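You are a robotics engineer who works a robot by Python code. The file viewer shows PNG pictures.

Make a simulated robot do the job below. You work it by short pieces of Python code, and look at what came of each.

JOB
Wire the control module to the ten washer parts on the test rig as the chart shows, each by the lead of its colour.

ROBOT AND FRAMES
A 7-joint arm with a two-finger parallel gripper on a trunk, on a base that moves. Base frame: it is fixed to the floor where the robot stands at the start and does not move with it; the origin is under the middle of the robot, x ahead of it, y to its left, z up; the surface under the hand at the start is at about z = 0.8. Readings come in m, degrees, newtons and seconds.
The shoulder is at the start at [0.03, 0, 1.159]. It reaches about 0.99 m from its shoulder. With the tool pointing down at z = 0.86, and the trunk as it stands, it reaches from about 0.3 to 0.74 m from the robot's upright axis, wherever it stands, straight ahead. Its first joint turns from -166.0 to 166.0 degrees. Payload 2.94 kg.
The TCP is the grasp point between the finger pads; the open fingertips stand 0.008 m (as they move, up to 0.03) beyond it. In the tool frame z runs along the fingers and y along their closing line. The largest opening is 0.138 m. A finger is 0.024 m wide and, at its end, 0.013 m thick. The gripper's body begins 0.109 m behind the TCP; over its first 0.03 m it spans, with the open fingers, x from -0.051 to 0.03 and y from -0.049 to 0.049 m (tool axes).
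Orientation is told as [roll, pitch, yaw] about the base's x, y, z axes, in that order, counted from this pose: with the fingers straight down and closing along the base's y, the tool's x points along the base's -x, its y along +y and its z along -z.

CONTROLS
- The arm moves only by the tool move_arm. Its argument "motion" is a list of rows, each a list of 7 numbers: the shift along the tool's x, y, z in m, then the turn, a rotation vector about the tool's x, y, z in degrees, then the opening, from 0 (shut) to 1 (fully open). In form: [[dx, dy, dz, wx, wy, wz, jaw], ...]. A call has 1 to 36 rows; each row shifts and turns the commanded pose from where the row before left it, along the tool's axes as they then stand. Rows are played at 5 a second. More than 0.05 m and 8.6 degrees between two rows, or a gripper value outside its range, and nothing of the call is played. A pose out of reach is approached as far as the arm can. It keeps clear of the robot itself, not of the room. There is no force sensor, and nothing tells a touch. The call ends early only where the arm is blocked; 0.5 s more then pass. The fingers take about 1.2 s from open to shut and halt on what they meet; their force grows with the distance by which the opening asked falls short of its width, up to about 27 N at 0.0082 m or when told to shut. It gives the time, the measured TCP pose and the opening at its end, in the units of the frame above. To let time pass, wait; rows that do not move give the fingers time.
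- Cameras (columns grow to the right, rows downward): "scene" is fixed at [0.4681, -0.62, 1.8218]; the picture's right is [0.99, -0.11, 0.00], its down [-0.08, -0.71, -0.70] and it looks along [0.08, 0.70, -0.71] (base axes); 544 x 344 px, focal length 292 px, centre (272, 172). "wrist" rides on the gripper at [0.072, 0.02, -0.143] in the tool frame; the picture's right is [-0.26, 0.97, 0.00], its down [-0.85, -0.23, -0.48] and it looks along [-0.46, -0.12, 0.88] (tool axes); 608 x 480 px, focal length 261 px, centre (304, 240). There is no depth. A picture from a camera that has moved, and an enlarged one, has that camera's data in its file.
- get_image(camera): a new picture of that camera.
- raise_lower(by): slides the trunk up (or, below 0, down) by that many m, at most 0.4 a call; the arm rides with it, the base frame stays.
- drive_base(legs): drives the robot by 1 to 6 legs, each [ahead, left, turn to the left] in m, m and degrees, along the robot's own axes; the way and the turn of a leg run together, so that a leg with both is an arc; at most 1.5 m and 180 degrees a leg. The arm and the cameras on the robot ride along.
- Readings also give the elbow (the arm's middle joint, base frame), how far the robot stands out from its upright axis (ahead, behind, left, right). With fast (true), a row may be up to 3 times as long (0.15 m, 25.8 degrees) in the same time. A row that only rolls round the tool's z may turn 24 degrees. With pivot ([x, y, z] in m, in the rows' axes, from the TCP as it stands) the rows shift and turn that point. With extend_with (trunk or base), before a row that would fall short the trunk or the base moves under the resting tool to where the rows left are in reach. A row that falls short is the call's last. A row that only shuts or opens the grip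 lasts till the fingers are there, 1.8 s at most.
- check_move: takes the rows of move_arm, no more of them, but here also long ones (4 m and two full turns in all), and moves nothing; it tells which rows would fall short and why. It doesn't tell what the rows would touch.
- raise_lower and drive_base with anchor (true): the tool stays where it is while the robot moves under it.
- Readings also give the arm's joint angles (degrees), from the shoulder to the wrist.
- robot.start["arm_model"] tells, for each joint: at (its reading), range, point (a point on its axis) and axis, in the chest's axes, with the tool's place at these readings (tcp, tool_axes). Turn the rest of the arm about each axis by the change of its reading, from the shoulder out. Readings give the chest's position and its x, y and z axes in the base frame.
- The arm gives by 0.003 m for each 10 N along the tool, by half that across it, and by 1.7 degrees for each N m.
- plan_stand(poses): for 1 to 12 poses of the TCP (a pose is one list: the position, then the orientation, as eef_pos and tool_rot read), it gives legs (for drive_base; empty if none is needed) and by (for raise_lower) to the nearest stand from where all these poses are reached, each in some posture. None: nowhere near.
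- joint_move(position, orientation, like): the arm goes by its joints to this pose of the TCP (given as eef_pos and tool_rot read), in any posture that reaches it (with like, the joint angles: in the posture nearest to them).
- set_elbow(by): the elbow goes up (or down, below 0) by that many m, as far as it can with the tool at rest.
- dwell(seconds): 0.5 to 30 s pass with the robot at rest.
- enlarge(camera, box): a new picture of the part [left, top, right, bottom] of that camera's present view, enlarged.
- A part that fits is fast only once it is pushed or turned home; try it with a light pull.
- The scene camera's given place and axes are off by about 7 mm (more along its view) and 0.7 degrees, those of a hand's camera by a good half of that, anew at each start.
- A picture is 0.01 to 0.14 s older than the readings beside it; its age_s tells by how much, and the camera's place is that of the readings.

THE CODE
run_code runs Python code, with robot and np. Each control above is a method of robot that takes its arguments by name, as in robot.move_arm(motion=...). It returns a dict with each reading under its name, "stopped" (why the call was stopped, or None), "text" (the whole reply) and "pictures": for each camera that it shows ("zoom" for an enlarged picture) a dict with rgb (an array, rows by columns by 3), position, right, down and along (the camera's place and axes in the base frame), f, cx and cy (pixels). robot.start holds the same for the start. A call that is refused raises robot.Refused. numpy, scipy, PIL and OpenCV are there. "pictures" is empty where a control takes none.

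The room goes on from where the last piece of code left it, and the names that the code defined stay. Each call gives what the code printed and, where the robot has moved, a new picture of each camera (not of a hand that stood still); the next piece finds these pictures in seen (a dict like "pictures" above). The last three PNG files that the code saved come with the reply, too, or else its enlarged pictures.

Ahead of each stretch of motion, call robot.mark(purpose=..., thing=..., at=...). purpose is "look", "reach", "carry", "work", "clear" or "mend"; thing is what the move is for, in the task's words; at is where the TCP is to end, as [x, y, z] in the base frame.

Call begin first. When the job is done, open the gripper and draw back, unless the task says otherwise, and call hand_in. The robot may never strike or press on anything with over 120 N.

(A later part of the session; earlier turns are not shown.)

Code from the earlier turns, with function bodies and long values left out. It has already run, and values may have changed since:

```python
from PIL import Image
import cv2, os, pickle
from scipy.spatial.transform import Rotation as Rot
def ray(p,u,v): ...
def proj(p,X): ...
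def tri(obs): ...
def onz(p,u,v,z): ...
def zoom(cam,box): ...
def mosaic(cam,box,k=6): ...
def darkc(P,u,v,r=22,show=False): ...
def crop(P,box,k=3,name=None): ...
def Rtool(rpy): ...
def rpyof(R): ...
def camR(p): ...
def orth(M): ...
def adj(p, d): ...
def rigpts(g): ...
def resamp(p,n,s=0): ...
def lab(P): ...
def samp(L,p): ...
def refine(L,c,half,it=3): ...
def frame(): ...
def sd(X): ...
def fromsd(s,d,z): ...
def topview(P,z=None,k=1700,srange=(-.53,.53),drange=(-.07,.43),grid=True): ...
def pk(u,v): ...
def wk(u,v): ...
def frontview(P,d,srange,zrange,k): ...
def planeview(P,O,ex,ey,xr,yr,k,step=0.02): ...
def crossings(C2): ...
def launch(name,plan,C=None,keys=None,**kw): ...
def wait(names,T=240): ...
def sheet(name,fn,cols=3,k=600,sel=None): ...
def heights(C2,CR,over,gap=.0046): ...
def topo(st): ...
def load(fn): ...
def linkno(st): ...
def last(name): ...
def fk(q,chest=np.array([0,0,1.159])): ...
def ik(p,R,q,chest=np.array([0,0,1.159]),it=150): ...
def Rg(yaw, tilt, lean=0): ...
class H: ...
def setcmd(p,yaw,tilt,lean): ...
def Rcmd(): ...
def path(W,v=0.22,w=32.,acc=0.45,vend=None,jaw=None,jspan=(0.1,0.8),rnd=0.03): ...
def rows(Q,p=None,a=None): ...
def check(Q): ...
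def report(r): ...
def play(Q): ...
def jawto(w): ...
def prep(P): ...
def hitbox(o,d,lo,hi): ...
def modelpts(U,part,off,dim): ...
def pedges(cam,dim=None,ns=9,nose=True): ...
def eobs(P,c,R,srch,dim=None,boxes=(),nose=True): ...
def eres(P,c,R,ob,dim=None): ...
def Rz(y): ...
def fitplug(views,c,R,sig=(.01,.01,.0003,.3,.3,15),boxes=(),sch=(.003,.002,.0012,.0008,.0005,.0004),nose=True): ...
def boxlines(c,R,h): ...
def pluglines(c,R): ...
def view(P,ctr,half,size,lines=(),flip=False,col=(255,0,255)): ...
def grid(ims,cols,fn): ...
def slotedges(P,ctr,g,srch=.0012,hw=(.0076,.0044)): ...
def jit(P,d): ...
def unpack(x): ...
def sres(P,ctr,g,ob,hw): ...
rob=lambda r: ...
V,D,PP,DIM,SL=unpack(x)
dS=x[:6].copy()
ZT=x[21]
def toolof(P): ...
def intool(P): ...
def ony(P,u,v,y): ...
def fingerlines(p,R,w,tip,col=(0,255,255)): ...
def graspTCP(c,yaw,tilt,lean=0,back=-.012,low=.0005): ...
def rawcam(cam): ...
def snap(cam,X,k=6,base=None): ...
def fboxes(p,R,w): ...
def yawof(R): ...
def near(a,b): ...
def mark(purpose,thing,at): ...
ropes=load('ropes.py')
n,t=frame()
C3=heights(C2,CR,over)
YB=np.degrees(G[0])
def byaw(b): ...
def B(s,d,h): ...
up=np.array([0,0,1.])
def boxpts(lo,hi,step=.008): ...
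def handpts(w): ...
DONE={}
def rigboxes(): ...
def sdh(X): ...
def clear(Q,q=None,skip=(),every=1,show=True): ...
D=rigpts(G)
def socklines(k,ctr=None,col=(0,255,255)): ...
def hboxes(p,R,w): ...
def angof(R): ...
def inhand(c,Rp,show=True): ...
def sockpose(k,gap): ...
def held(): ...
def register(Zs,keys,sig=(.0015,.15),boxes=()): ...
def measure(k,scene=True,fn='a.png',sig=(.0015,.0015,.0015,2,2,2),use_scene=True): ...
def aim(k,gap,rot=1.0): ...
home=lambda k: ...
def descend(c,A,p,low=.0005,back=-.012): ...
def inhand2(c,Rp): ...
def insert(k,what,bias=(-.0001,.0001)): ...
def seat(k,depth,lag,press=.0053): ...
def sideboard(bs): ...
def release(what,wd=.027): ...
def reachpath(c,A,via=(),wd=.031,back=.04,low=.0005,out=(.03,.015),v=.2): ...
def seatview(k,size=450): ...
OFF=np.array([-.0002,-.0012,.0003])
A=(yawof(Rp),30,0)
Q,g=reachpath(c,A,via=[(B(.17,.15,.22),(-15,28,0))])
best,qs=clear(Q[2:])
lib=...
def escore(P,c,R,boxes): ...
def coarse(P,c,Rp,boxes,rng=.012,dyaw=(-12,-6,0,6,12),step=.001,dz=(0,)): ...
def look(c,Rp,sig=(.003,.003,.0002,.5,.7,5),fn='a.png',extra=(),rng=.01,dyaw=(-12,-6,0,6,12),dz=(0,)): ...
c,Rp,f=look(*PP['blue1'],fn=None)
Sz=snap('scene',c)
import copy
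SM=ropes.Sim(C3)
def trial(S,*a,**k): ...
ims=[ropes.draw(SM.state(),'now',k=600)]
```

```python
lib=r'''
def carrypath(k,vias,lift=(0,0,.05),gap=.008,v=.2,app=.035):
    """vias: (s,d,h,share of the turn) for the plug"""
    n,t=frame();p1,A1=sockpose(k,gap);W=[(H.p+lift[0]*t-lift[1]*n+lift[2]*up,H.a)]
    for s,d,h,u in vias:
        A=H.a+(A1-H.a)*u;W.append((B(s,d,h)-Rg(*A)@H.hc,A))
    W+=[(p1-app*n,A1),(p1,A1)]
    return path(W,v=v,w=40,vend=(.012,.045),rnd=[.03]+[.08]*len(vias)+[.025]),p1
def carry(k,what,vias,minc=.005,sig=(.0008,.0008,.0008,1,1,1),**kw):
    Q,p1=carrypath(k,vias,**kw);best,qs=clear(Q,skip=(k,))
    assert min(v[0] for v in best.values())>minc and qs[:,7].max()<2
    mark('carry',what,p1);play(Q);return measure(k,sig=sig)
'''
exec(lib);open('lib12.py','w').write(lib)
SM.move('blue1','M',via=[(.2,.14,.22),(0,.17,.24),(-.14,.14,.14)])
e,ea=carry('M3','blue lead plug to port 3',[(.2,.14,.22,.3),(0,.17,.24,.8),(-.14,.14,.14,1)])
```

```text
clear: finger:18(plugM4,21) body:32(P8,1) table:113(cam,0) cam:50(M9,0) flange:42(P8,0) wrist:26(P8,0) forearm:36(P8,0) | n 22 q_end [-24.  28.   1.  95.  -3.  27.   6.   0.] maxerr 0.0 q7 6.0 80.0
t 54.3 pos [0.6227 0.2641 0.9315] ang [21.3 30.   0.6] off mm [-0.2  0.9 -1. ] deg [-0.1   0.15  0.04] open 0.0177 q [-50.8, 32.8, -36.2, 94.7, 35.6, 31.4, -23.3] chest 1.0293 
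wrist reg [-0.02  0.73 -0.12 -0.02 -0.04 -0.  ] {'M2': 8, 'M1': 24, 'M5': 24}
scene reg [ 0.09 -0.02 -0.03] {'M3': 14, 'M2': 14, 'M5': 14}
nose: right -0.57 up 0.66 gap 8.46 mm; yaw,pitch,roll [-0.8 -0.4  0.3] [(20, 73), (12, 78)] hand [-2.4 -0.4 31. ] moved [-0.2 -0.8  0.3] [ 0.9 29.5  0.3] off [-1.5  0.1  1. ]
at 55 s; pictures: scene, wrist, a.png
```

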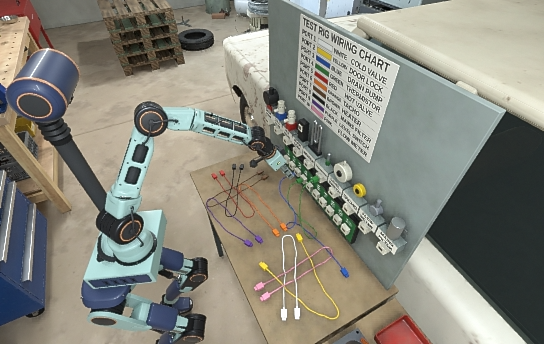

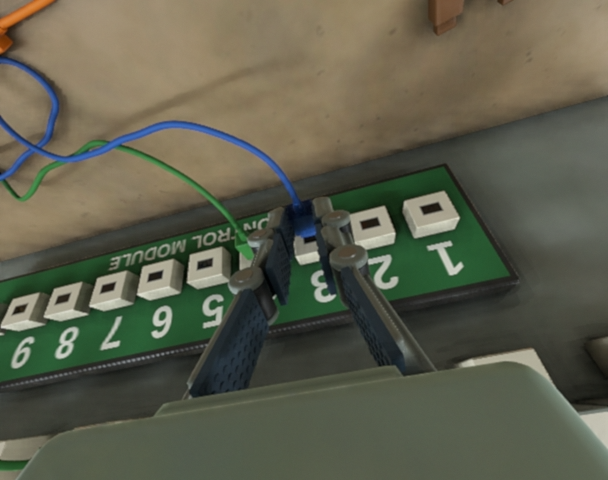

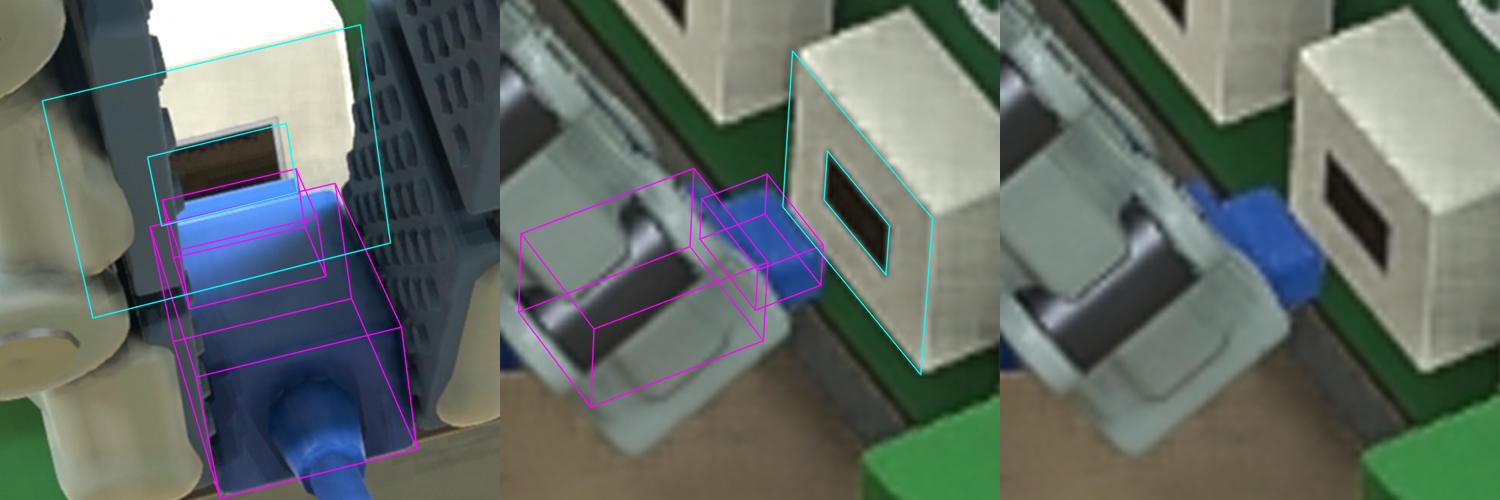

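```python
s=open('lib6.py').read()
s=s.replace("Z0=snap('wrist',(c+D[k])/2);p,R=Z0['tool'];Zs=[Z0]+[snap('wrist',D[j]) for j in keys[1:]]",
"""for _ in range(6):
        Z0=snap('wrist',(c+D[k])/2);p,R=Z0['tool'];Zs=[Z0]+[snap('wrist',D[j]) for j in keys[1:]]
        if max(abs(z['position']-Z0['position']).max() for z in Zs)<1e-6: break
    else:
        print('not at rest')
        for z in Zs:
            for a in ('position','right','down','along'): z[a]=Z0[a]""")
exec(s);open('lib6.py','w').write(s)
H.hc=np.array([-.0018,.0002,.0306]);H.hR=Rg(0,30,0).T
e,ea=measure('M3',sig=(.0008,.0008,.0008,1,1,1))
```

```text
wrist reg [ 0.03  0.68 -0.14  0.01 -0.03  0.04] {'M2': 11, 'M1': 24, 'M5': 24}
scene reg [ 0.09 -0.02 -0.03] {'M3': 14, 'M2': 14, 'M5': 14}
nose: right 0.95 up 0.84 gap 8.51 mm; yaw,pitch,roll [-0.4 -0.3  0.8] [(21, 73), (16, 78)] hand [-1.8 -0.2 29.7] moved [-0.  -0.4 -0.9] [ 0.5 29.6 -0.2] off [ 0.1 -1.3  0.4]
at 55 s; pictures: a.png
```

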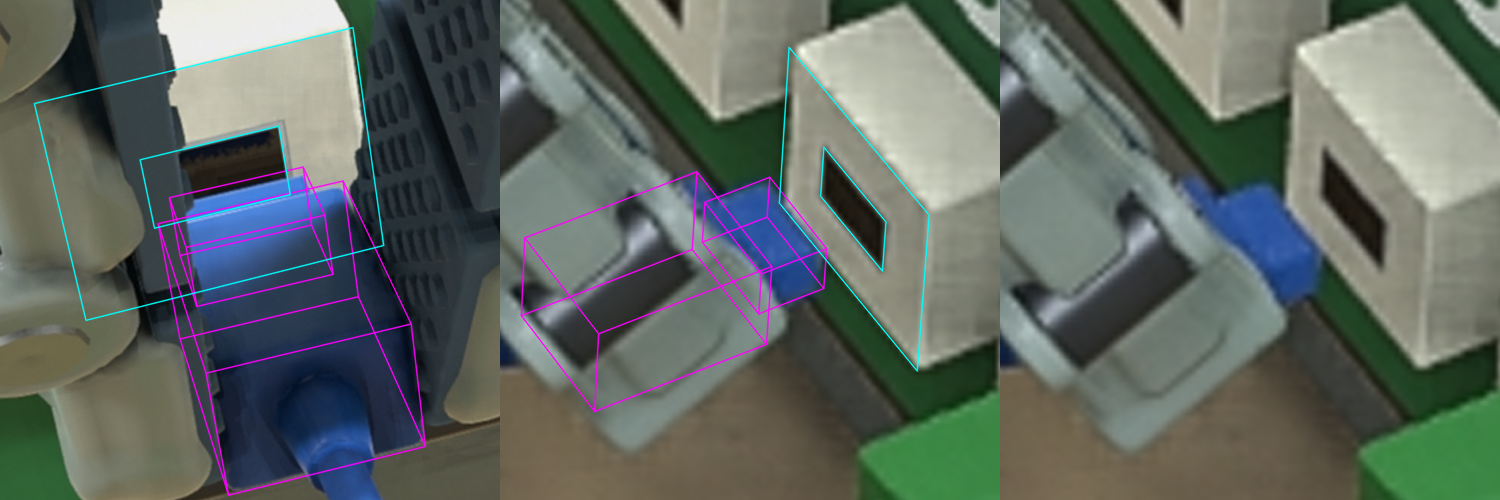

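```python
d=insert('M3','blue lead plug into port 3',bias=(-.0001,.0004))
os.remove('b.png')
```

```text
t 56.2 pos [0.6354 0.2703 0.9312] ang [21.6 29.8  0.1] off mm [-1.9 -2.  -0.4] deg [-0.08  0.28 -0.21] open 0.0177 q [-50.1, 35.0, -36.2, 91.2, 35.2, 33.2, -22.2] chest 1.0294 
wrist reg [ 0.64 -0.74 -1.72  0.02 -0.03  0.01] {'M2': 15, 'M1': 24, 'M5': 24}
nose: right 0.23 up 0.36 gap -2.45 mm; yaw,pitch,roll [-0.5  0.3  0.6] [(17, 73)] hand [-1.7 -0.2 29.8] moved [ 0.1 -0.   0. ] [ 0.7 29.9 -0.4] off [-2.5 -2.6  0.6]
  lag 3.0
t 57.7 pos [0.6378 0.2712 0.9312] ang [21.6 29.8  0.1] off mm [ 1.9 -1.4  1.1] deg [ 0.03  0.01 -0.21] open 0.0177 q [-49.7, 35.5, -35.9, 90.3, 35.2, 33.1, -22.1] chest 1.0293 
wrist reg [-0.78  0.13 -0.51  0.05 -0.03 -0.09] {'M2': 24, 'M1': 24, 'M5': 24}
scene reg [ 0.07 -0.02  0.  ] {'M5': 14}
nose: right 0.19 up 0.31 gap -9.09 mm; yaw,pitch,roll [-0.7  0.2  0.4] [(13, 73)] hand [-1.8 -0.2 29.7] moved [-0.1  0.  -0. ] [ 0.8 29.9 -0.3] off [ 1.1 -0.9  0.4]
  pull lag -1.1
at 58 s; pictures: scene, wrist, a.png
```

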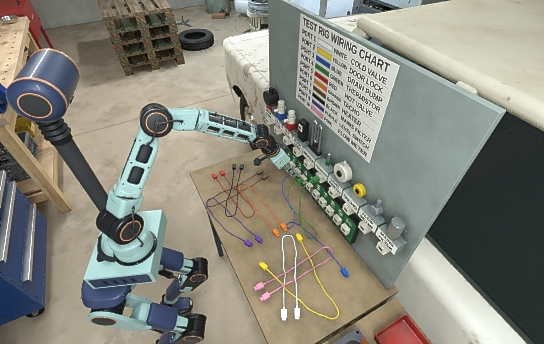

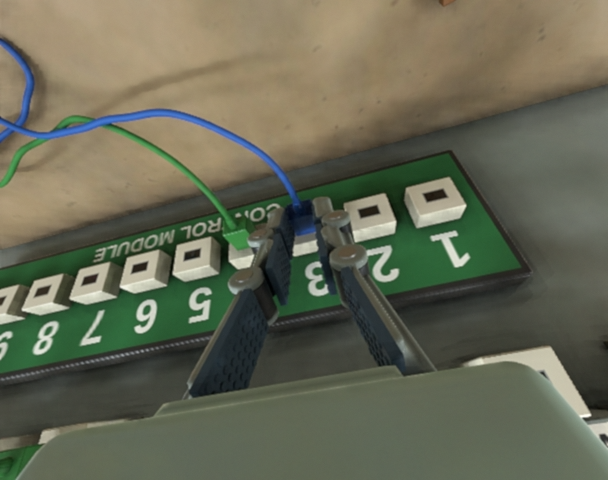

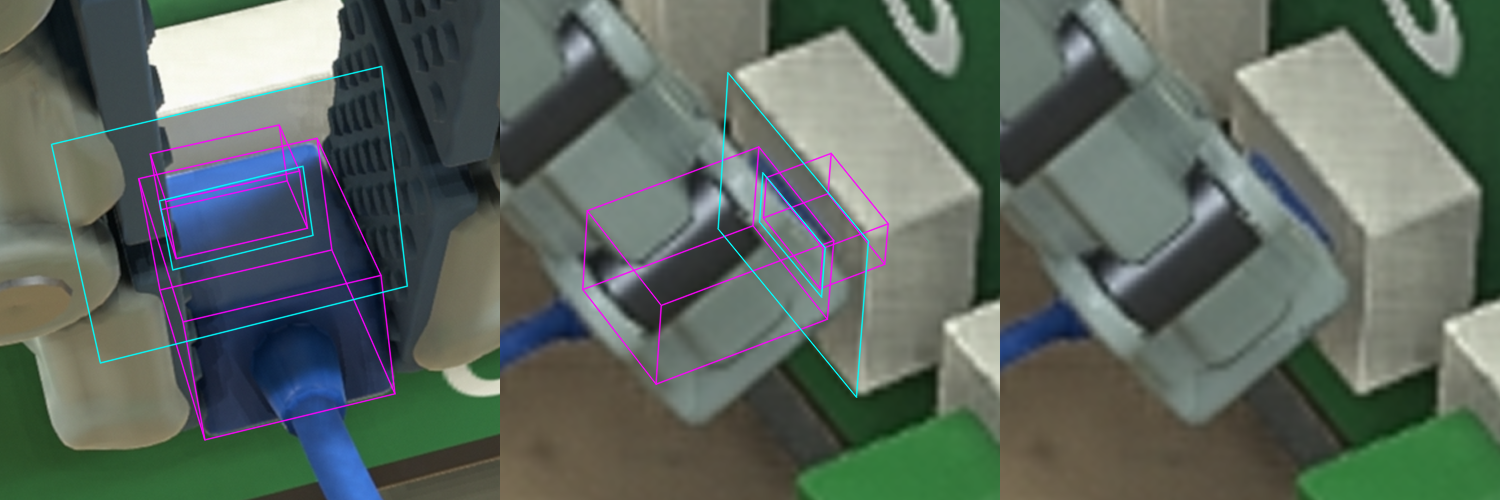

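```python
DONE['M3']='blue'
def survey(box=[185,140,385,335],srange=(-.47,.47),drange=(-.04,.41),k=1500,fn='a.png'):
    H.S=adj(mosaic('scene',box),dS);im=topview(H.S,srange=srange,drange=drange,k=k)
    if fn: Image.fromarray(im).save(fn)
    return im
def scenefit(key,c=None,Rp=None,rng=.01,dyaw=(-16,-8,0,8,16),S=None):
    if c is None: c,Rp=PP[key]
    S=snap('scene',c) if S is None else S;res=[]
    for sc,c1,R1 in coarse(S,c,Rp,(),rng,dyaw)[:4]: res.append(fitplug([S],c1,R1,sig=(.003,.003,.0002,.5,.5,5),sch=(.0015,.001,.0008)))
    c2,R2,inl=max(res,key=lambda r:r[2][0][0]);print(key,'sd',sd(c2).round(3),'yaw',round(yawof(R2)-YB+90),'moved',((c2-c)*1e3).round(1),inl)
    PP[key]=(c2,R2);return view(S,c2,.035,300,pluglines(c2,R2))
survey(box=[250,190,385,335],srange=(-.1,.47))
v=scenefit('white2')
```

```text
white2 sd [0.357 0.278] yaw -30 moved [-0.   0.1  0. ] [(95, 104)]
at 58 s; pictures: a.png
```

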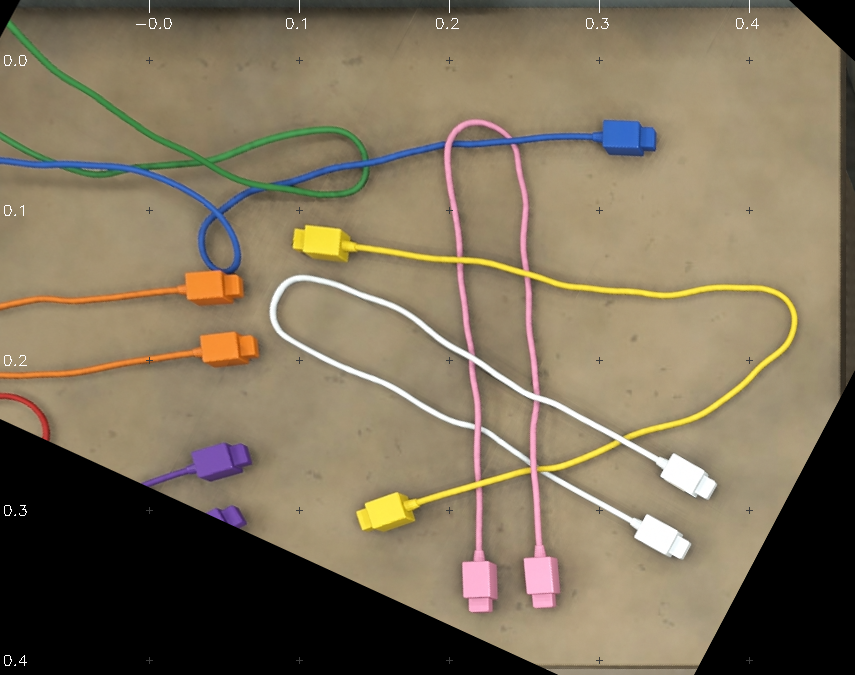

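```python
c,Rp=PP['white2'];A=(yawof(Rp),30,0)
release('blue lead plug in port 3')
Q,g=reachpath(c,A,via=[(B(-.02,.2,.19),(-15,30,0))]);best,qs=clear(Q[1:])
assert min(v[0] for v in best.values())>.005
mark('reach','white lead plug',g);r=play(Q)
c,Rp,f=look(c,Rp,extra=[seatview('M3')])
```

```text
t 58.5 pos [0.6385 0.2715 0.9312] ang [21.6 29.8  0.1] off mm [ 1.  -1.9  1.1] deg [ 0.06 -0.09 -0.21] open 0.0268 q [-50.6, 35.9, -37.2, 90.4, 36.7, 33.4, -23.1] chest 1.0294 
clear: finger:22(bootM3,0) body:65(valves,0) table:139(cam,17) cam:126(bootP6,13) flange:113(valves,0) wrist:119(valves,0) forearm:134(valves,0) | n 18 q_end [  8.  43.  -2.  80. -33.  61. 107.   0.] maxerr 0.0 q7 -0.0 107.0
t 62.8 pos [ 0.5851 -0.2276  0.8687] ang [-99.  30.   0.] off mm [ 0.7  0.3 -0.8] deg [ 0.1  -0.02 -0.11] open 0.0312 q [-28.1, 66.4, -71.7, 79.9, 35.9, 61.9, 63.7] chest 1.0296 
plug moved [-0.9  0.5  0. ] h 6.8 [-98.3   0.7   0.1] [(57, 76)]
at 63 s; pictures: scene, wrist, a.png
```

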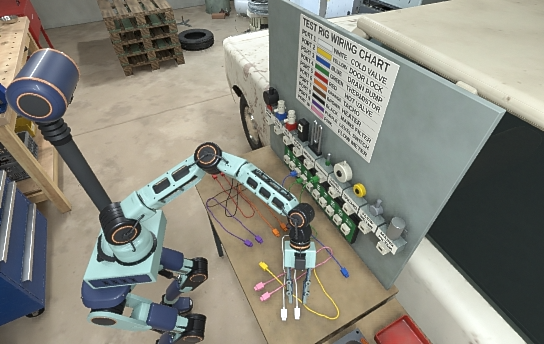

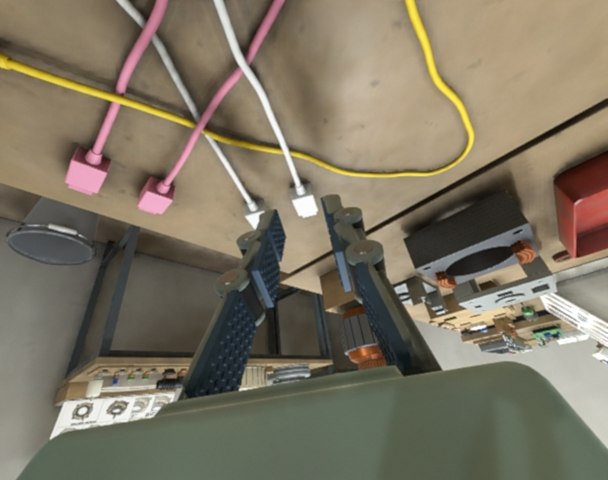

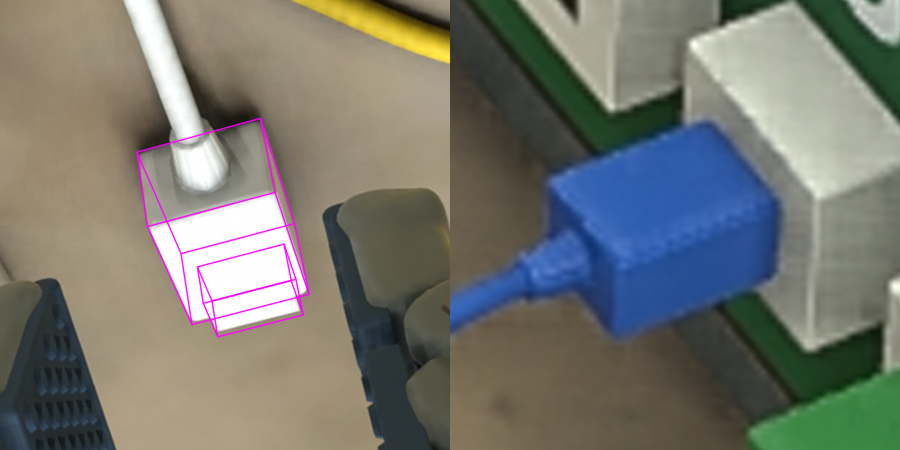

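```python
print(H.r['elbow'])
r=descend(c,(yawof(Rp),30,0),H.lp);inhand2(c,Rp)
vi=[(.25,.24,.2),(.08,.19,.25),(-.16,.14,.16)]
SM.move('white2','M',via=vi)
e,ea=carry('M1','white lead plug to port 1',[v+(u,) for v,u in zip(vi,(.25,.55,1))]);print(H.r['elbow'])
```

```text
[0.3377, 0.1291, 1.1651]
t 65.0 pos [ 0.5821 -0.2484  0.8346] ang [-98.3  30.    0. ] off mm [ 0.7 -0.3 -1.2] deg [ 0.17 -0.2  -0.22] open 0.0179 q [-25.4, 68.5, -69.0, 80.9, 37.3, 57.3, 62.2] chest 1.0296 
in hand [-1.9 -0.2 30.6] prior [-1.6  0.4 30.6] yaw,tilt,lean [-0.5 30.6 -0.1] [(30, 73)]
clear: finger:23(M2,23) body:50(valves,23) table:113(cam,0) cam:138(valves,23) flange:88(valves,23) wrist:97(valves,23) forearm:113(valves,23) | n 24 q_end [-35.  30.   1.  92. -16.  29.  27.   0.] maxerr 0.0 q7 25.0 100.0
t 70.3 pos [0.5876 0.3546 0.9314] ang [20.7 30.6 -0.1] off mm [-0.2 -0.2 -0.4] deg [0.05 0.12 0.05] open 0.0184 q [-66.8, 37.8, -45.2, 91.9, 35.6, 32.6, -11.1] chest 1.0297 
wrist reg [-0.18 -0.1  -0.34  0.   -0.   -0.  ] {'M1': 5}
scene reg [0.03 0.05 0.06] {'M1': 13, 'M2': 14}
nose: right 0.19 up 0.26 gap 9.69 mm; yaw,pitch,roll [-0.7 -0.5 -0.1] [(31, 73), (18, 77)] hand [-2.  -0.4 31. ] moved [-0.1 -0.2  0.4] [ 0.  30.   0.2] off [-2.1 -1.7  0.7]
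[0.1455, 0.2093, 1.3001]
at 70 s; pictures: scene, wrist, a.png
```

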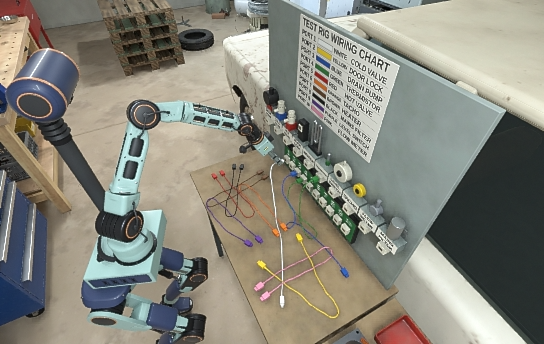

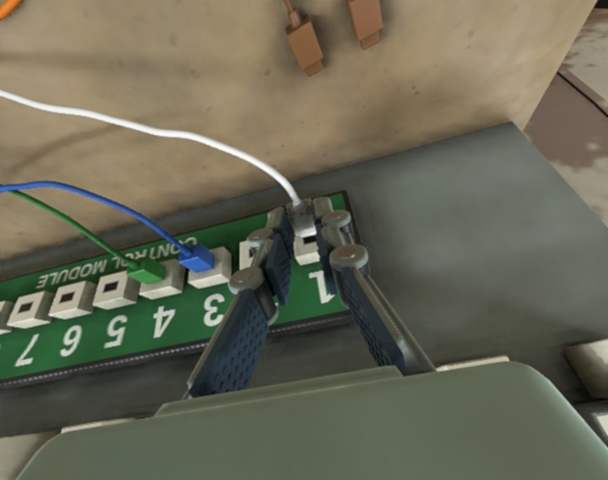

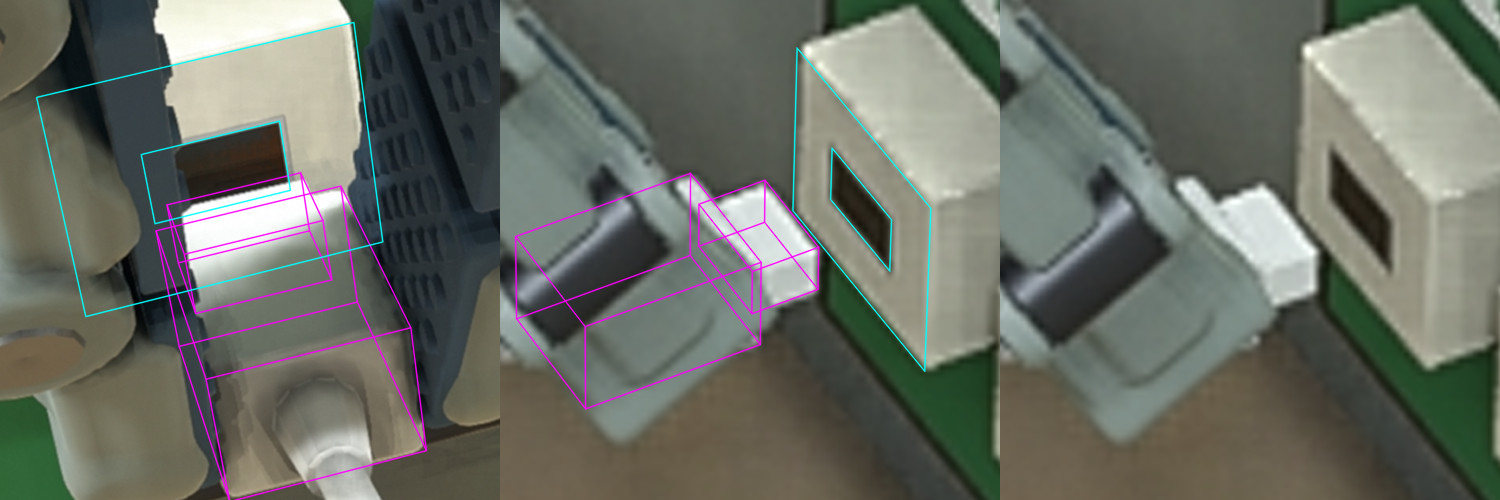

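```python
s=open('lib6.py').read()
a=s.index("    keys=[k]+[row");b=s.index("    for _ in range(6):")
s=s[:a]+"""    base=adj(H.r['pictures']['wrist'] if 'wrist' in H.r.get('pictures',{}) else rawcam('wrist'),dW);hb=hboxes(H.p+OFF,Rcmd(),w)
    def vis(j):
        u=proj(base,D[j]);X=D[j][None]
        return 8<u[0]<600 and 8<u[1]<470 and not any(hitbox((X-bp)@bR,(base['position']-X)@bR,lo,hi)[0] for bp,bR,lo,hi in hb)
    keys=[k]+sorted([j for j in D if j!=k and j not in DONE and vis(j)],key=lambda j:np.linalg.norm(D[j]-D[k]))[:4]
    skeys=[k]+[j for j in D if j!=k and j not in DONE and np.linalg.norm(D[j]-D[k])<.13]
"""+s[b:]
s=s.replace("register([snap('scene',D[k])],keys,","register([snap('scene',D[k])],skeys,")
exec(s);open('lib6.py','w').write(s)
e,ea=measure('M1',sig=(.0008,.0008,.0008,1,1,1))
if abs(e@t)<.0015 and abs(e[2])<.0015:
    d=insert('M1','white lead plug into port 1',bias=(0,.0003));os.remove('b.png')
```

```text
wrist reg [ 1.21  0.18 -1.1  -0.04 -0.09  0.09] {'M1': 5, 'M5': 24, 'M6': 24, 'M7': 24}
scene reg [0.06 0.02 0.04] {'M1': 13, 'M2': 14, 'P3': 14}
nose: right 0.39 up 0.03 gap 8.97 mm; yaw,pitch,roll [-0.9 -0.9 -0. ] [(33, 73), (19, 77)] hand [-1.6 -0.3 30.3] moved [ 0.4  0.1 -0.7] [ 0.3 29.7  0. ] off [-0.7 -1.4 -0.1]
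t 72.0 pos [0.6013 0.3599 0.9321] ang [21.4 30.  -0.1] off mm [-2.5 -1.3  0.2] deg [-0.12  0.25 -0.2 ] open 0.0184 q [-64.5, 39.7, -44.2, 87.8, 35.7, 35.4, -11.2] chest 1.0297 
wrist reg [ 0.41 -0.84  0.16 -0.01 -0.04  0.01] {'M5': 24, 'M6': 24}
nose: right 0.27 up 0.03 gap -3.53 mm; yaw,pitch,roll [-0.4  0.5 -0.1] [(32, 73)] hand [-1.6 -0.3 30.3] moved [ 0.   0.  -0.1] [ 0.3 30.1  0. ] off [-2.3 -2.3 -0. ]
  lag 1.8
t 73.7 pos [0.6038 0.3608 0.9321] ang [21.4 30.  -0.1] off mm [ 1.6  0.8 -1. ] deg [ 0.06  0.   -0.05] open 0.0181 q [-63.9, 40.3, -43.9, 86.8, 35.6, 35.5, -11.1] chest 1.0296 
wrist reg [ 0.27 -0.41 -0.27  0.01 -0.03 -0.02] {'M5': 24, 'M6': 24}
scene reg [0.08 0.   0.02] {'M2': 14, 'P3': 14}
nose: right 0.24 up 0.08 gap -9.66 mm; yaw,pitch,roll [-0.3  0.2 -0.2] [(29, 73)] hand [-1.5 -0.3 30.2] moved [ 0.  -0.  -0.1] [ 0.3 30.1  0.2] off [ 0.9 -1.  -0.2]
  pull lag -1.7
at 74 s; pictures: scene, wrist, a.png
```

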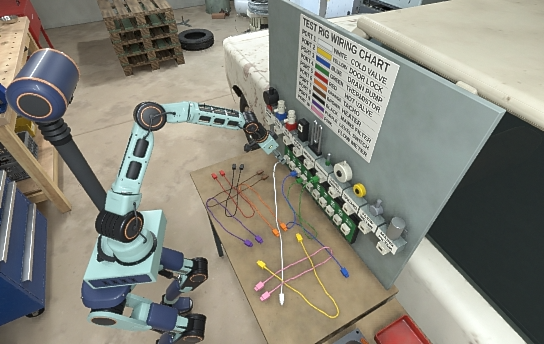

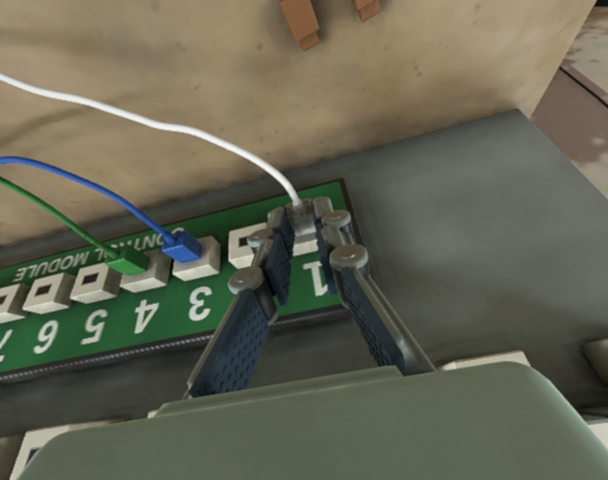

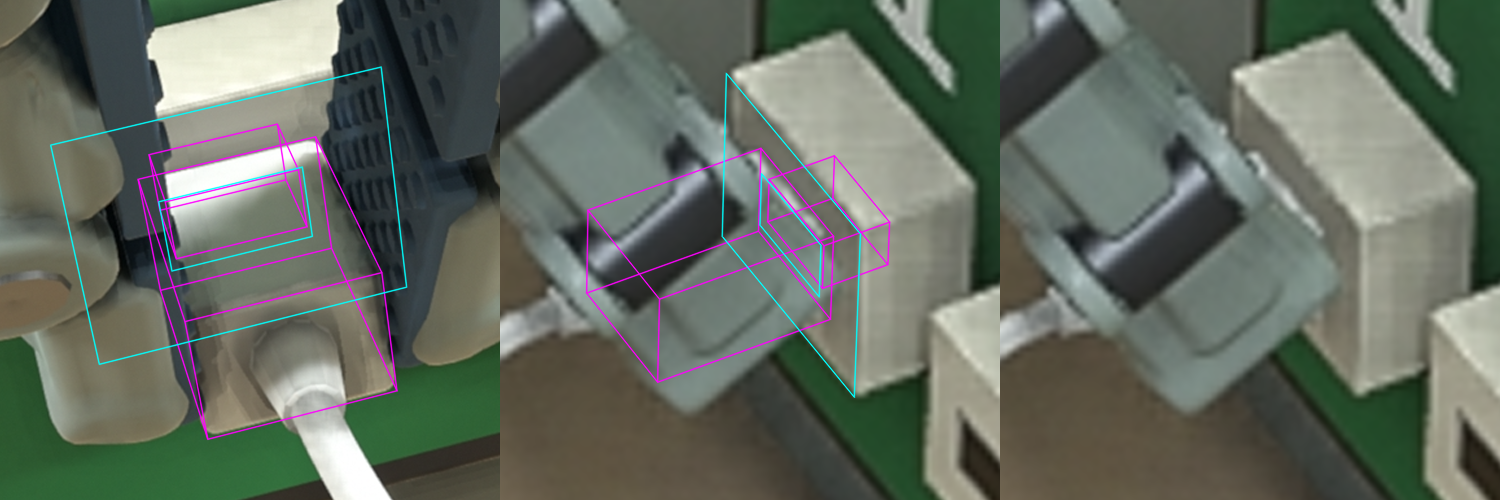

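```python
DONE['M1']='white'
im=survey(box=[250,190,385,335],srange=(-.1,.47),fn=None)
v=scenefit('pink2')
ims=[ropes.draw(SM.state(),'now',k=700)[:,280:]]
for tg,yw,via in (((.385,.185),35,[(.31,.27,.07)]),((.37,.19),20,[(.32,.27,.06)]),((.39,.19),25,[(.3,.25,.12)])): ims.append(ropes.draw(trial(SM,'pink2',tg,yaw=yw,via=via,h=.05)[0].state(),str(tg),k=700)[:,280:])
g4=np.vstack([np.hstack(ims[:2]),np.hstack(ims[2:])]);g4=cv2.resize(g4,(int(g4.shape[1]*im.shape[0]/g4.shape[0]),im.shape[0]))
Image.fromarray(np.hstack([im,g4])).save('a.png')
```

```text
pink2 sd [0.261 0.344] yaw -81 moved [-0.7  1.6  0. ] [(89, 101)]
at 74 s; pictures: a.png
```

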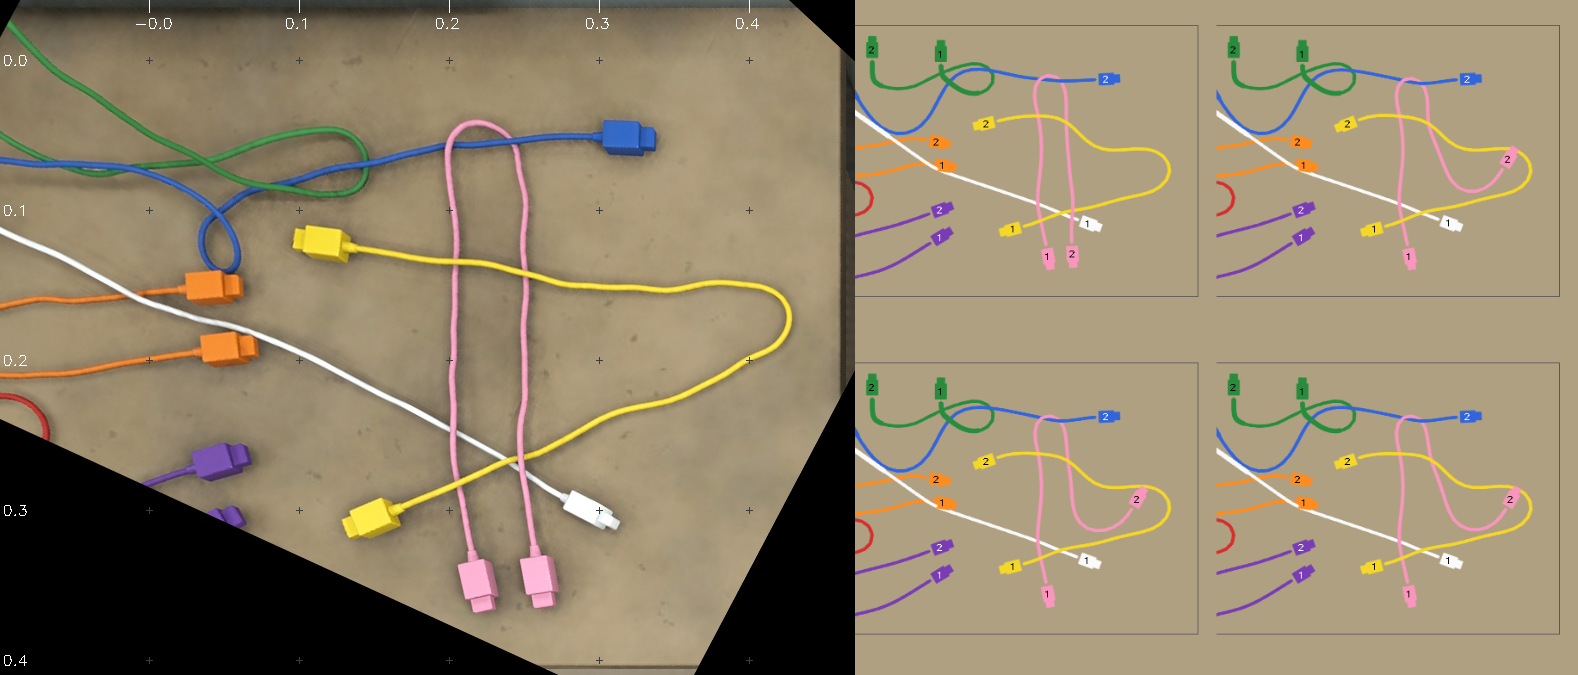

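```python
def tv(pts,s0=-.1,d0=-.04,k=1500): p=np.array(pts,float);return np.c_[p[:,0]/k+s0,-(p[:,1]/k+d0)]
Y=tv([(400,509),(460,483),(520,459),(570,440),(610,414),(665,403),(720,378),(770,352),(789,320),(775,293),(720,283),(660,290),(600,285),(560,281),(520,271),(460,262),(400,257),(358,247)])
K=tv([(472,552),(458,490),(453,430),(454,350),(456,270),(455,220),(448,160),(455,132),(476,122),(500,130),(517,155),(525,210),(524,280),(526,370),(521,440),(525,490),(535,545)])
Bl=tv([(-100,165),(60,163),(150,175),(215,205),(238,250),(222,272),(203,245),(225,205),(300,180),(370,160),(450,146),(520,141),(595,136)])
Cn={'yellow':resamp(Y,31),'pink':resamp(K,31)};cr=crossings(Cn);print([(round(a[1],1),round(a[3],1)) for a in cr])
Cn=heights(Cn,cr,['yellow','pink','yellow','yellow']);S2=ropes.Sim(Cn,Lg=.042)
ims=[]
for tg,yw,via in (((.392,.178),15,[(.32,.19,.11)]),((.385,.183),-10,[(.30,.2,.12)]),((.385,.18),30,[(.29,.2,.17),(.36,.17,.08)]),((.36,.185),-25,[(.27,.2,.16),(.31,.16,.08)]),((.39,.18),0,[(.3,.26,.07),(.39,.2,.1)]),((.37,.172),60,[(.3,.24,.1)])):
    ims.append(ropes.draw(trial(S2,'pink2',tg,yaw=yw,via=via,h=.05)[0].state(),str(tg)+str(yw),k=900)[60:,520:])
cw=B(.293,.298,.007);Sw=snap('scene',cw)
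ims=[np.ascontiguousarray(i) for i in ims];v=view(Sw,cw,.035,ims[0].shape[0])
Image.fromarray(np.vstack([np.hstack(ims[:3]+[v]),np.hstack(ims[3:]+[v*0])])).save('a.png')
```

```text
[(np.float64(2.1), np.float64(2.3)), (np.float64(4.4), np.float64(27.1)), (np.float64(24.4), np.float64(20.8)), (np.float64(26.7), np.float64(9.8))]
7.290883458514911 4.572541396606687
at 74 s; pictures: a.png
```

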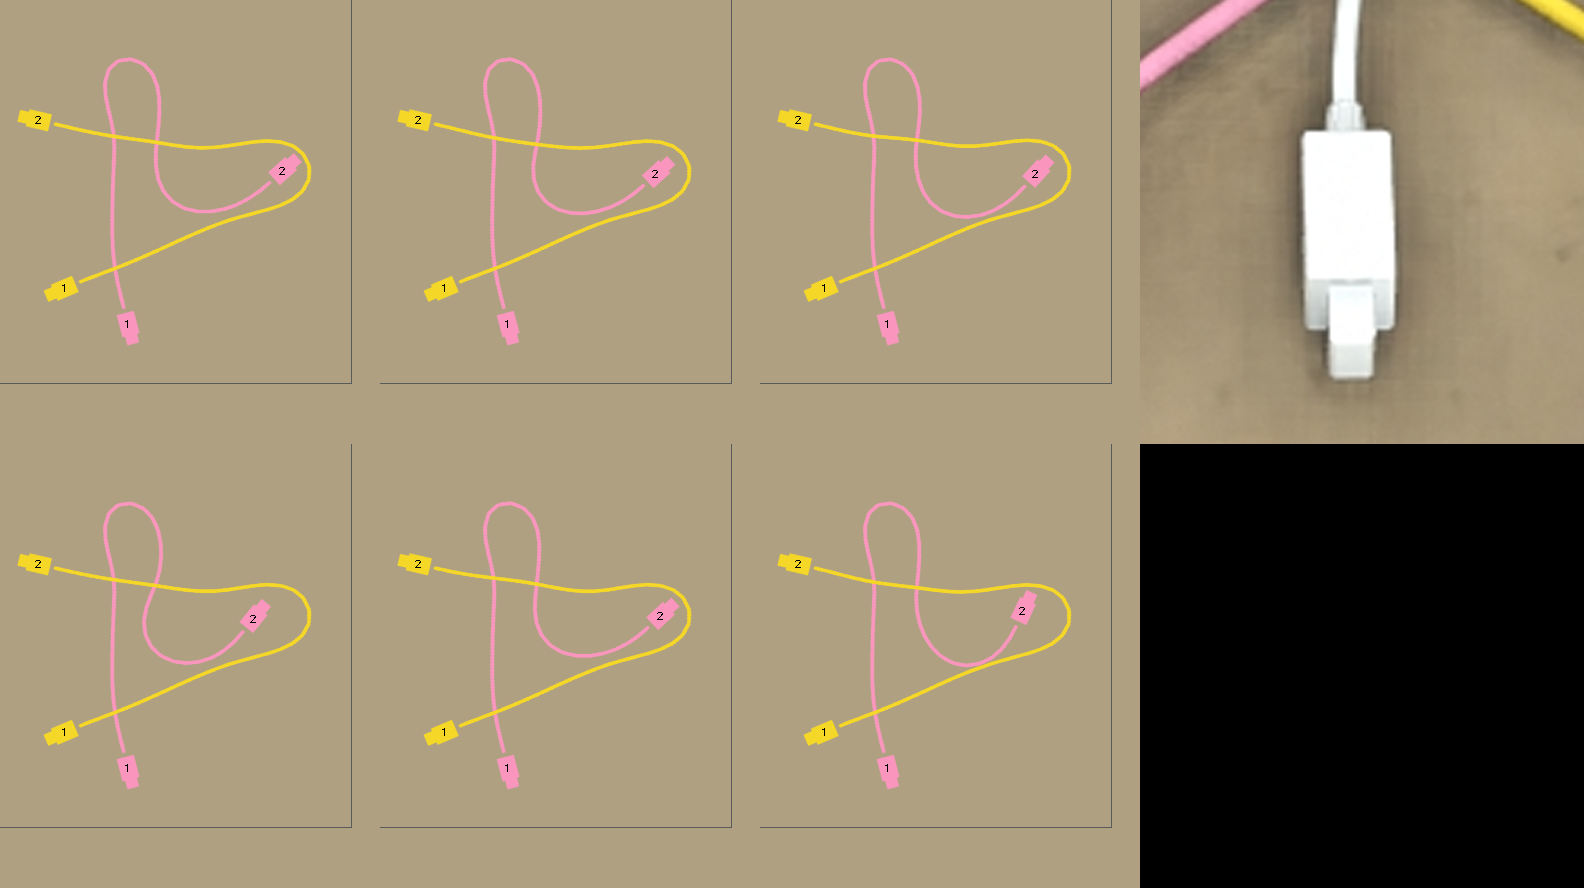

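```python
c,Rp=PP['pink2'];A=(near(yawof(Rp),-150),20,0)
release('white lead plug in port 1')
Q,g=reachpath(c,A,via=[(B(-.08,.22,.2),(-25,26,0))],v=.22);best,qs=clear(Q[1:]);print(check(Q))
assert min(v[0] for v in best.values())>.005
mark('reach','pink lead plug',g);r=play(Q)
c,Rp,f=look(c,Rp,sig=(.003,.003,.0005,1,3,5),extra=[seatview('M1')]);print(H.r['elbow'])
```

```text
t 75.0 pos [0.6045 0.3611 0.9321] ang [21.4 30.  -0.1] off mm [-0.1  0.1  0.4] deg [-0.1  -0.06 -0.25] open 0.0272 q [-63.8, 40.3, -43.9, 86.6, 35.6, 35.5, -11.0] chest 1.0297 
clear: finger:21(bootM1,0) body:48(valves,0) table:162(body,24) cam:112(bootP6,17) flange:94(valves,0) wrist:102(valves,0) forearm:118(valves,0) | n 25 q_end [ 11.  40.  -5.  82. -11.  72. 139.   0.] maxerr 0.0 q7 16.0 139.0
every row is in reach
t 80.6 pos [ 0.5034 -0.1858  0.8719] ang [-149.7   20.     0. ] off mm [ 0.1 -0.2 -1.7] deg [ 0.11  0.18 -0.11] open 0.031 q [-25.9, 67.6, -78.0, 82.1, 46.0, 85.4, 99.8] chest 1.0303 
plug moved [0.1 0.7 0.1] h 6.9 [-149.6    3.3    0.3] [(67, 78)]
[0.3429, 0.1188, 1.1595]
at 81 s; pictures: scene, wrist, a.png
```

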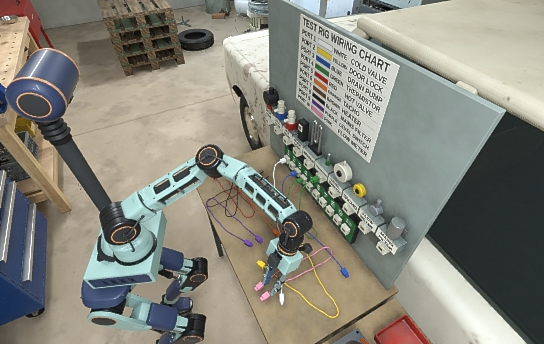

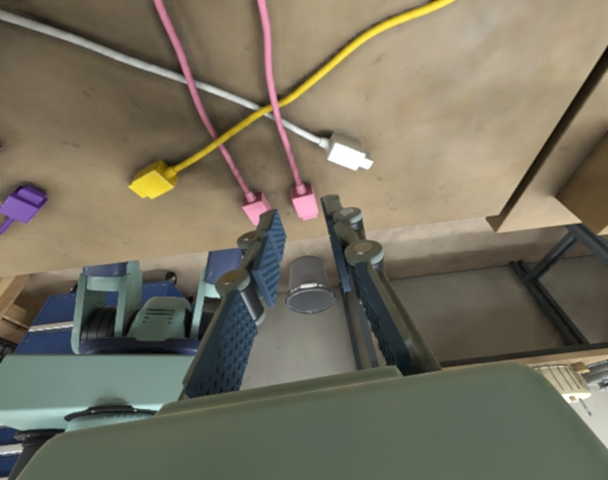

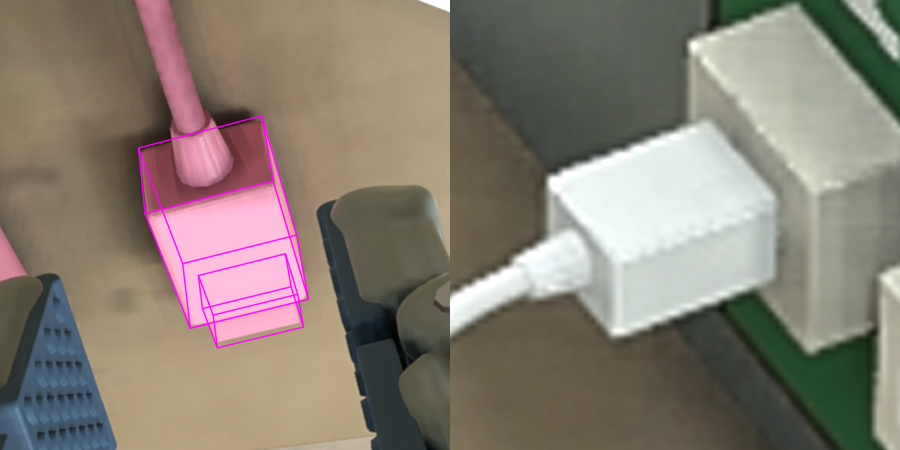

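```python
cc=c.copy();cc[2]=ZT+DIM[2]/2
r=descend(cc,(near(yawof(Rp),-150),20,0),H.lp);inhand2(c,Rp)
def laypath(s,d,byw,vias,lift=.05):
    A=np.array([byaw(byw),H.a[1],0]);A[0]=near(A[0],0);g=graspTCP(B(s,d,DIM[2]/2),*A)-OFF+[0,0,.0008];W=[(H.p+lift*up,H.a)]
    for s_,d_,h,u in vias:
        a=H.a+(A-H.a)*u;W.append((B(s_,d_,h)-Rg(*a)@H.hc,a))
    return path(W+[(g+.035*up,A),(g,A)],v=.17,w=40,vend=(.008,.04),rnd=[.03]+[.06]*len(vias)+[.02]),g
Q,g=laypath(.386,.18,22,[(.31,.22,.11,.55)]);clear(Q)
SM.move('pink2',(.386,.18),yaw=22,via=[(.31,.22,.11)])
mark('carry','pink lead plug, laid aside to free the yellow lead',g);r=play(Q)
survey(box=[270,215,370,335],srange=(.1,.47),drange=(0,.38))
```

```text
t 82.8 pos [ 0.4912 -0.1937  0.8352] ang [-149.6   20.     0. ] off mm [0.4 0.  1.1] deg [ 0.11  0.18 -0.07] open 0.0183 q [-25.9, 69.2, -75.8, 86.2, 47.5, 80.5, 98.1] chest 1.0303 
in hand [-1.1 -0.1 28.1] prior [-1.4  0.4 28.1] yaw,tilt,lean [-0.7 23.8 -0.4] [(31, 76)]
clear: finger:143(P9,10) body:134(P8,9) table:125(body,17) cam:113(P8,7) flange:154(parts,9) wrist:131(parts,8) forearm:131(parts,8) | n 18 q_end [ 18.  48.   1.  74. -16.  42.  40.   0.] maxerr 0.0 q7 40.0 136.0
t 86.8 pos [ 0.6732 -0.2473  0.8351] ang [-46.8  20.    0. ] off mm [0.  1.7 0.3] deg [ 0.01  0.14 -0.16] open 0.0183 q [-10.9, 59.4, -52.2, 73.4, 45.0, 48.8, 4.5] chest 1.0308
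at 87 s; pictures: scene, wrist, a.png
```

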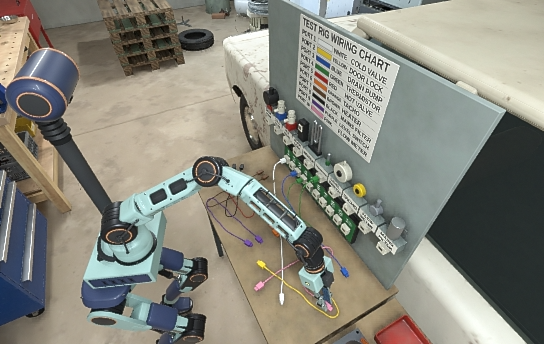

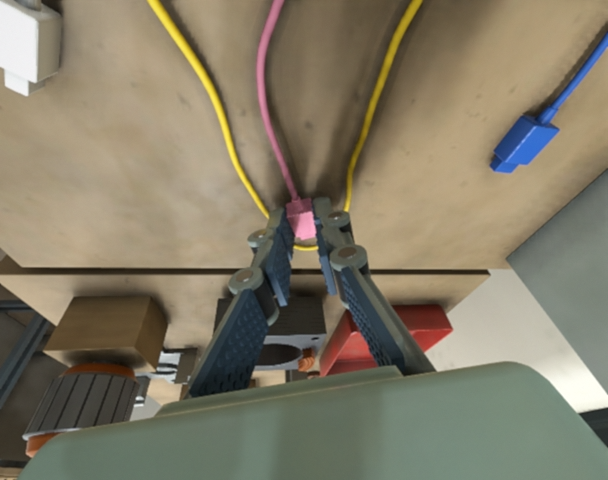

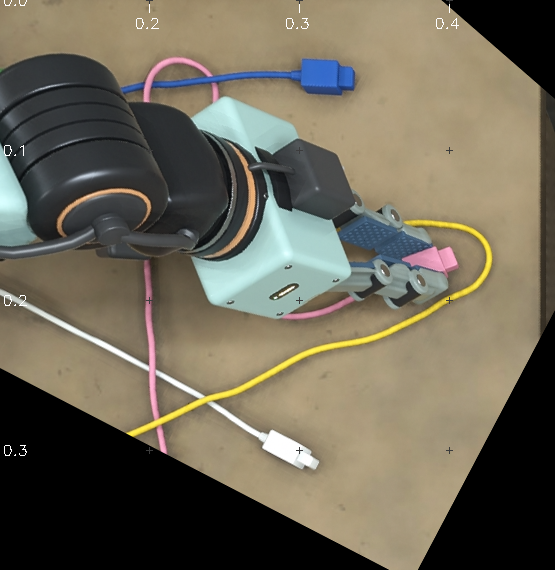

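```python
PP['pink2']=(B(.386,.18,DIM[2]/2),Rz(byaw(22)));PP['yellow2']=(B(.117,.122,DIM[2]/2),Rz(byaw(173)))
c,Rp=PP['yellow2'];A=(yawof(Rp),30,0)
mark('clear','pink lead plug',H.p+.04*up);play([(H.p,H.a,.026/.138)]*2)
Q,g=reachpath(c,A,via=[(B(.27,.19,.11),(25,26,0))],out=(.04,0));best,qs=clear(Q)
assert min(v[0] for v in best.values())>.005
mark('reach','yellow lead plug',g);r=play(Q)
c,Rp,f=look(c,Rp,fn=None)
S3,_=trial(S2,'pink2',(.386,.18),yaw=22,via=[(.31,.22,.11)])
ims=[]
for via in ([(.2,.17,.2),(.26,.2,.32),(0,.18,.28),(-.165,.13,.14)],[(.27,.16,.2),(.33,.19,.33),(.2,.2,.36),(0,.18,.28),(-.165,.13,.14)],[(.2,.18,.25),(.2,.2,.38),(0,.18,.3),(-.165,.13,.14)]):
    ims.append(np.ascontiguousarray(ropes.draw(trial(S3,'yellow2','M',via=via)[0].state(),k=800)[:450,250:]))
ims=[cv2.resize(i,(550,450)) for i in ims]
Image.fromarray(np.hstack([H.lview]+ims)).save('a.png')
```

```text
t 87.5 pos [ 0.6732 -0.2473  0.8351] ang [-46.8  20.    0. ] off mm [-0.1  1.8  0.3] deg [ 0.01  0.14 -0.16] open 0.0263 q [-10.9, 59.4, -52.2, 73.4, 45.0, 48.8, 4.5] chest 1.0308 
clear: finger:84(M9,22) body:73(P8,22) table:133(body,0) cam:136(P9,21) flange:90(P8,22) wrist:81(P9,22) forearm:91(parts,22) | n 23 q_end [  14.   59.    3.   51.   24.   85. -122.    0.] maxerr 0.0 q7 -122.0 32.0
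t 92.5 pos [ 0.6464 -0.019   0.8687] ang [104.2  30.    0. ] off mm [ 1.7 -0.9  0. ] deg [ 0.12 -0.06  0.13] open 0.0306 q [9.9, 59.2, -7.6, 50.1, 32.6, 87.6, -125.3] chest 1.03 
plug moved [-0.2 -3.2  0. ] h 6.7 [102.9  -0.1   0.1] [(61, 76)]
at 93 s; pictures: scene, wrist
```

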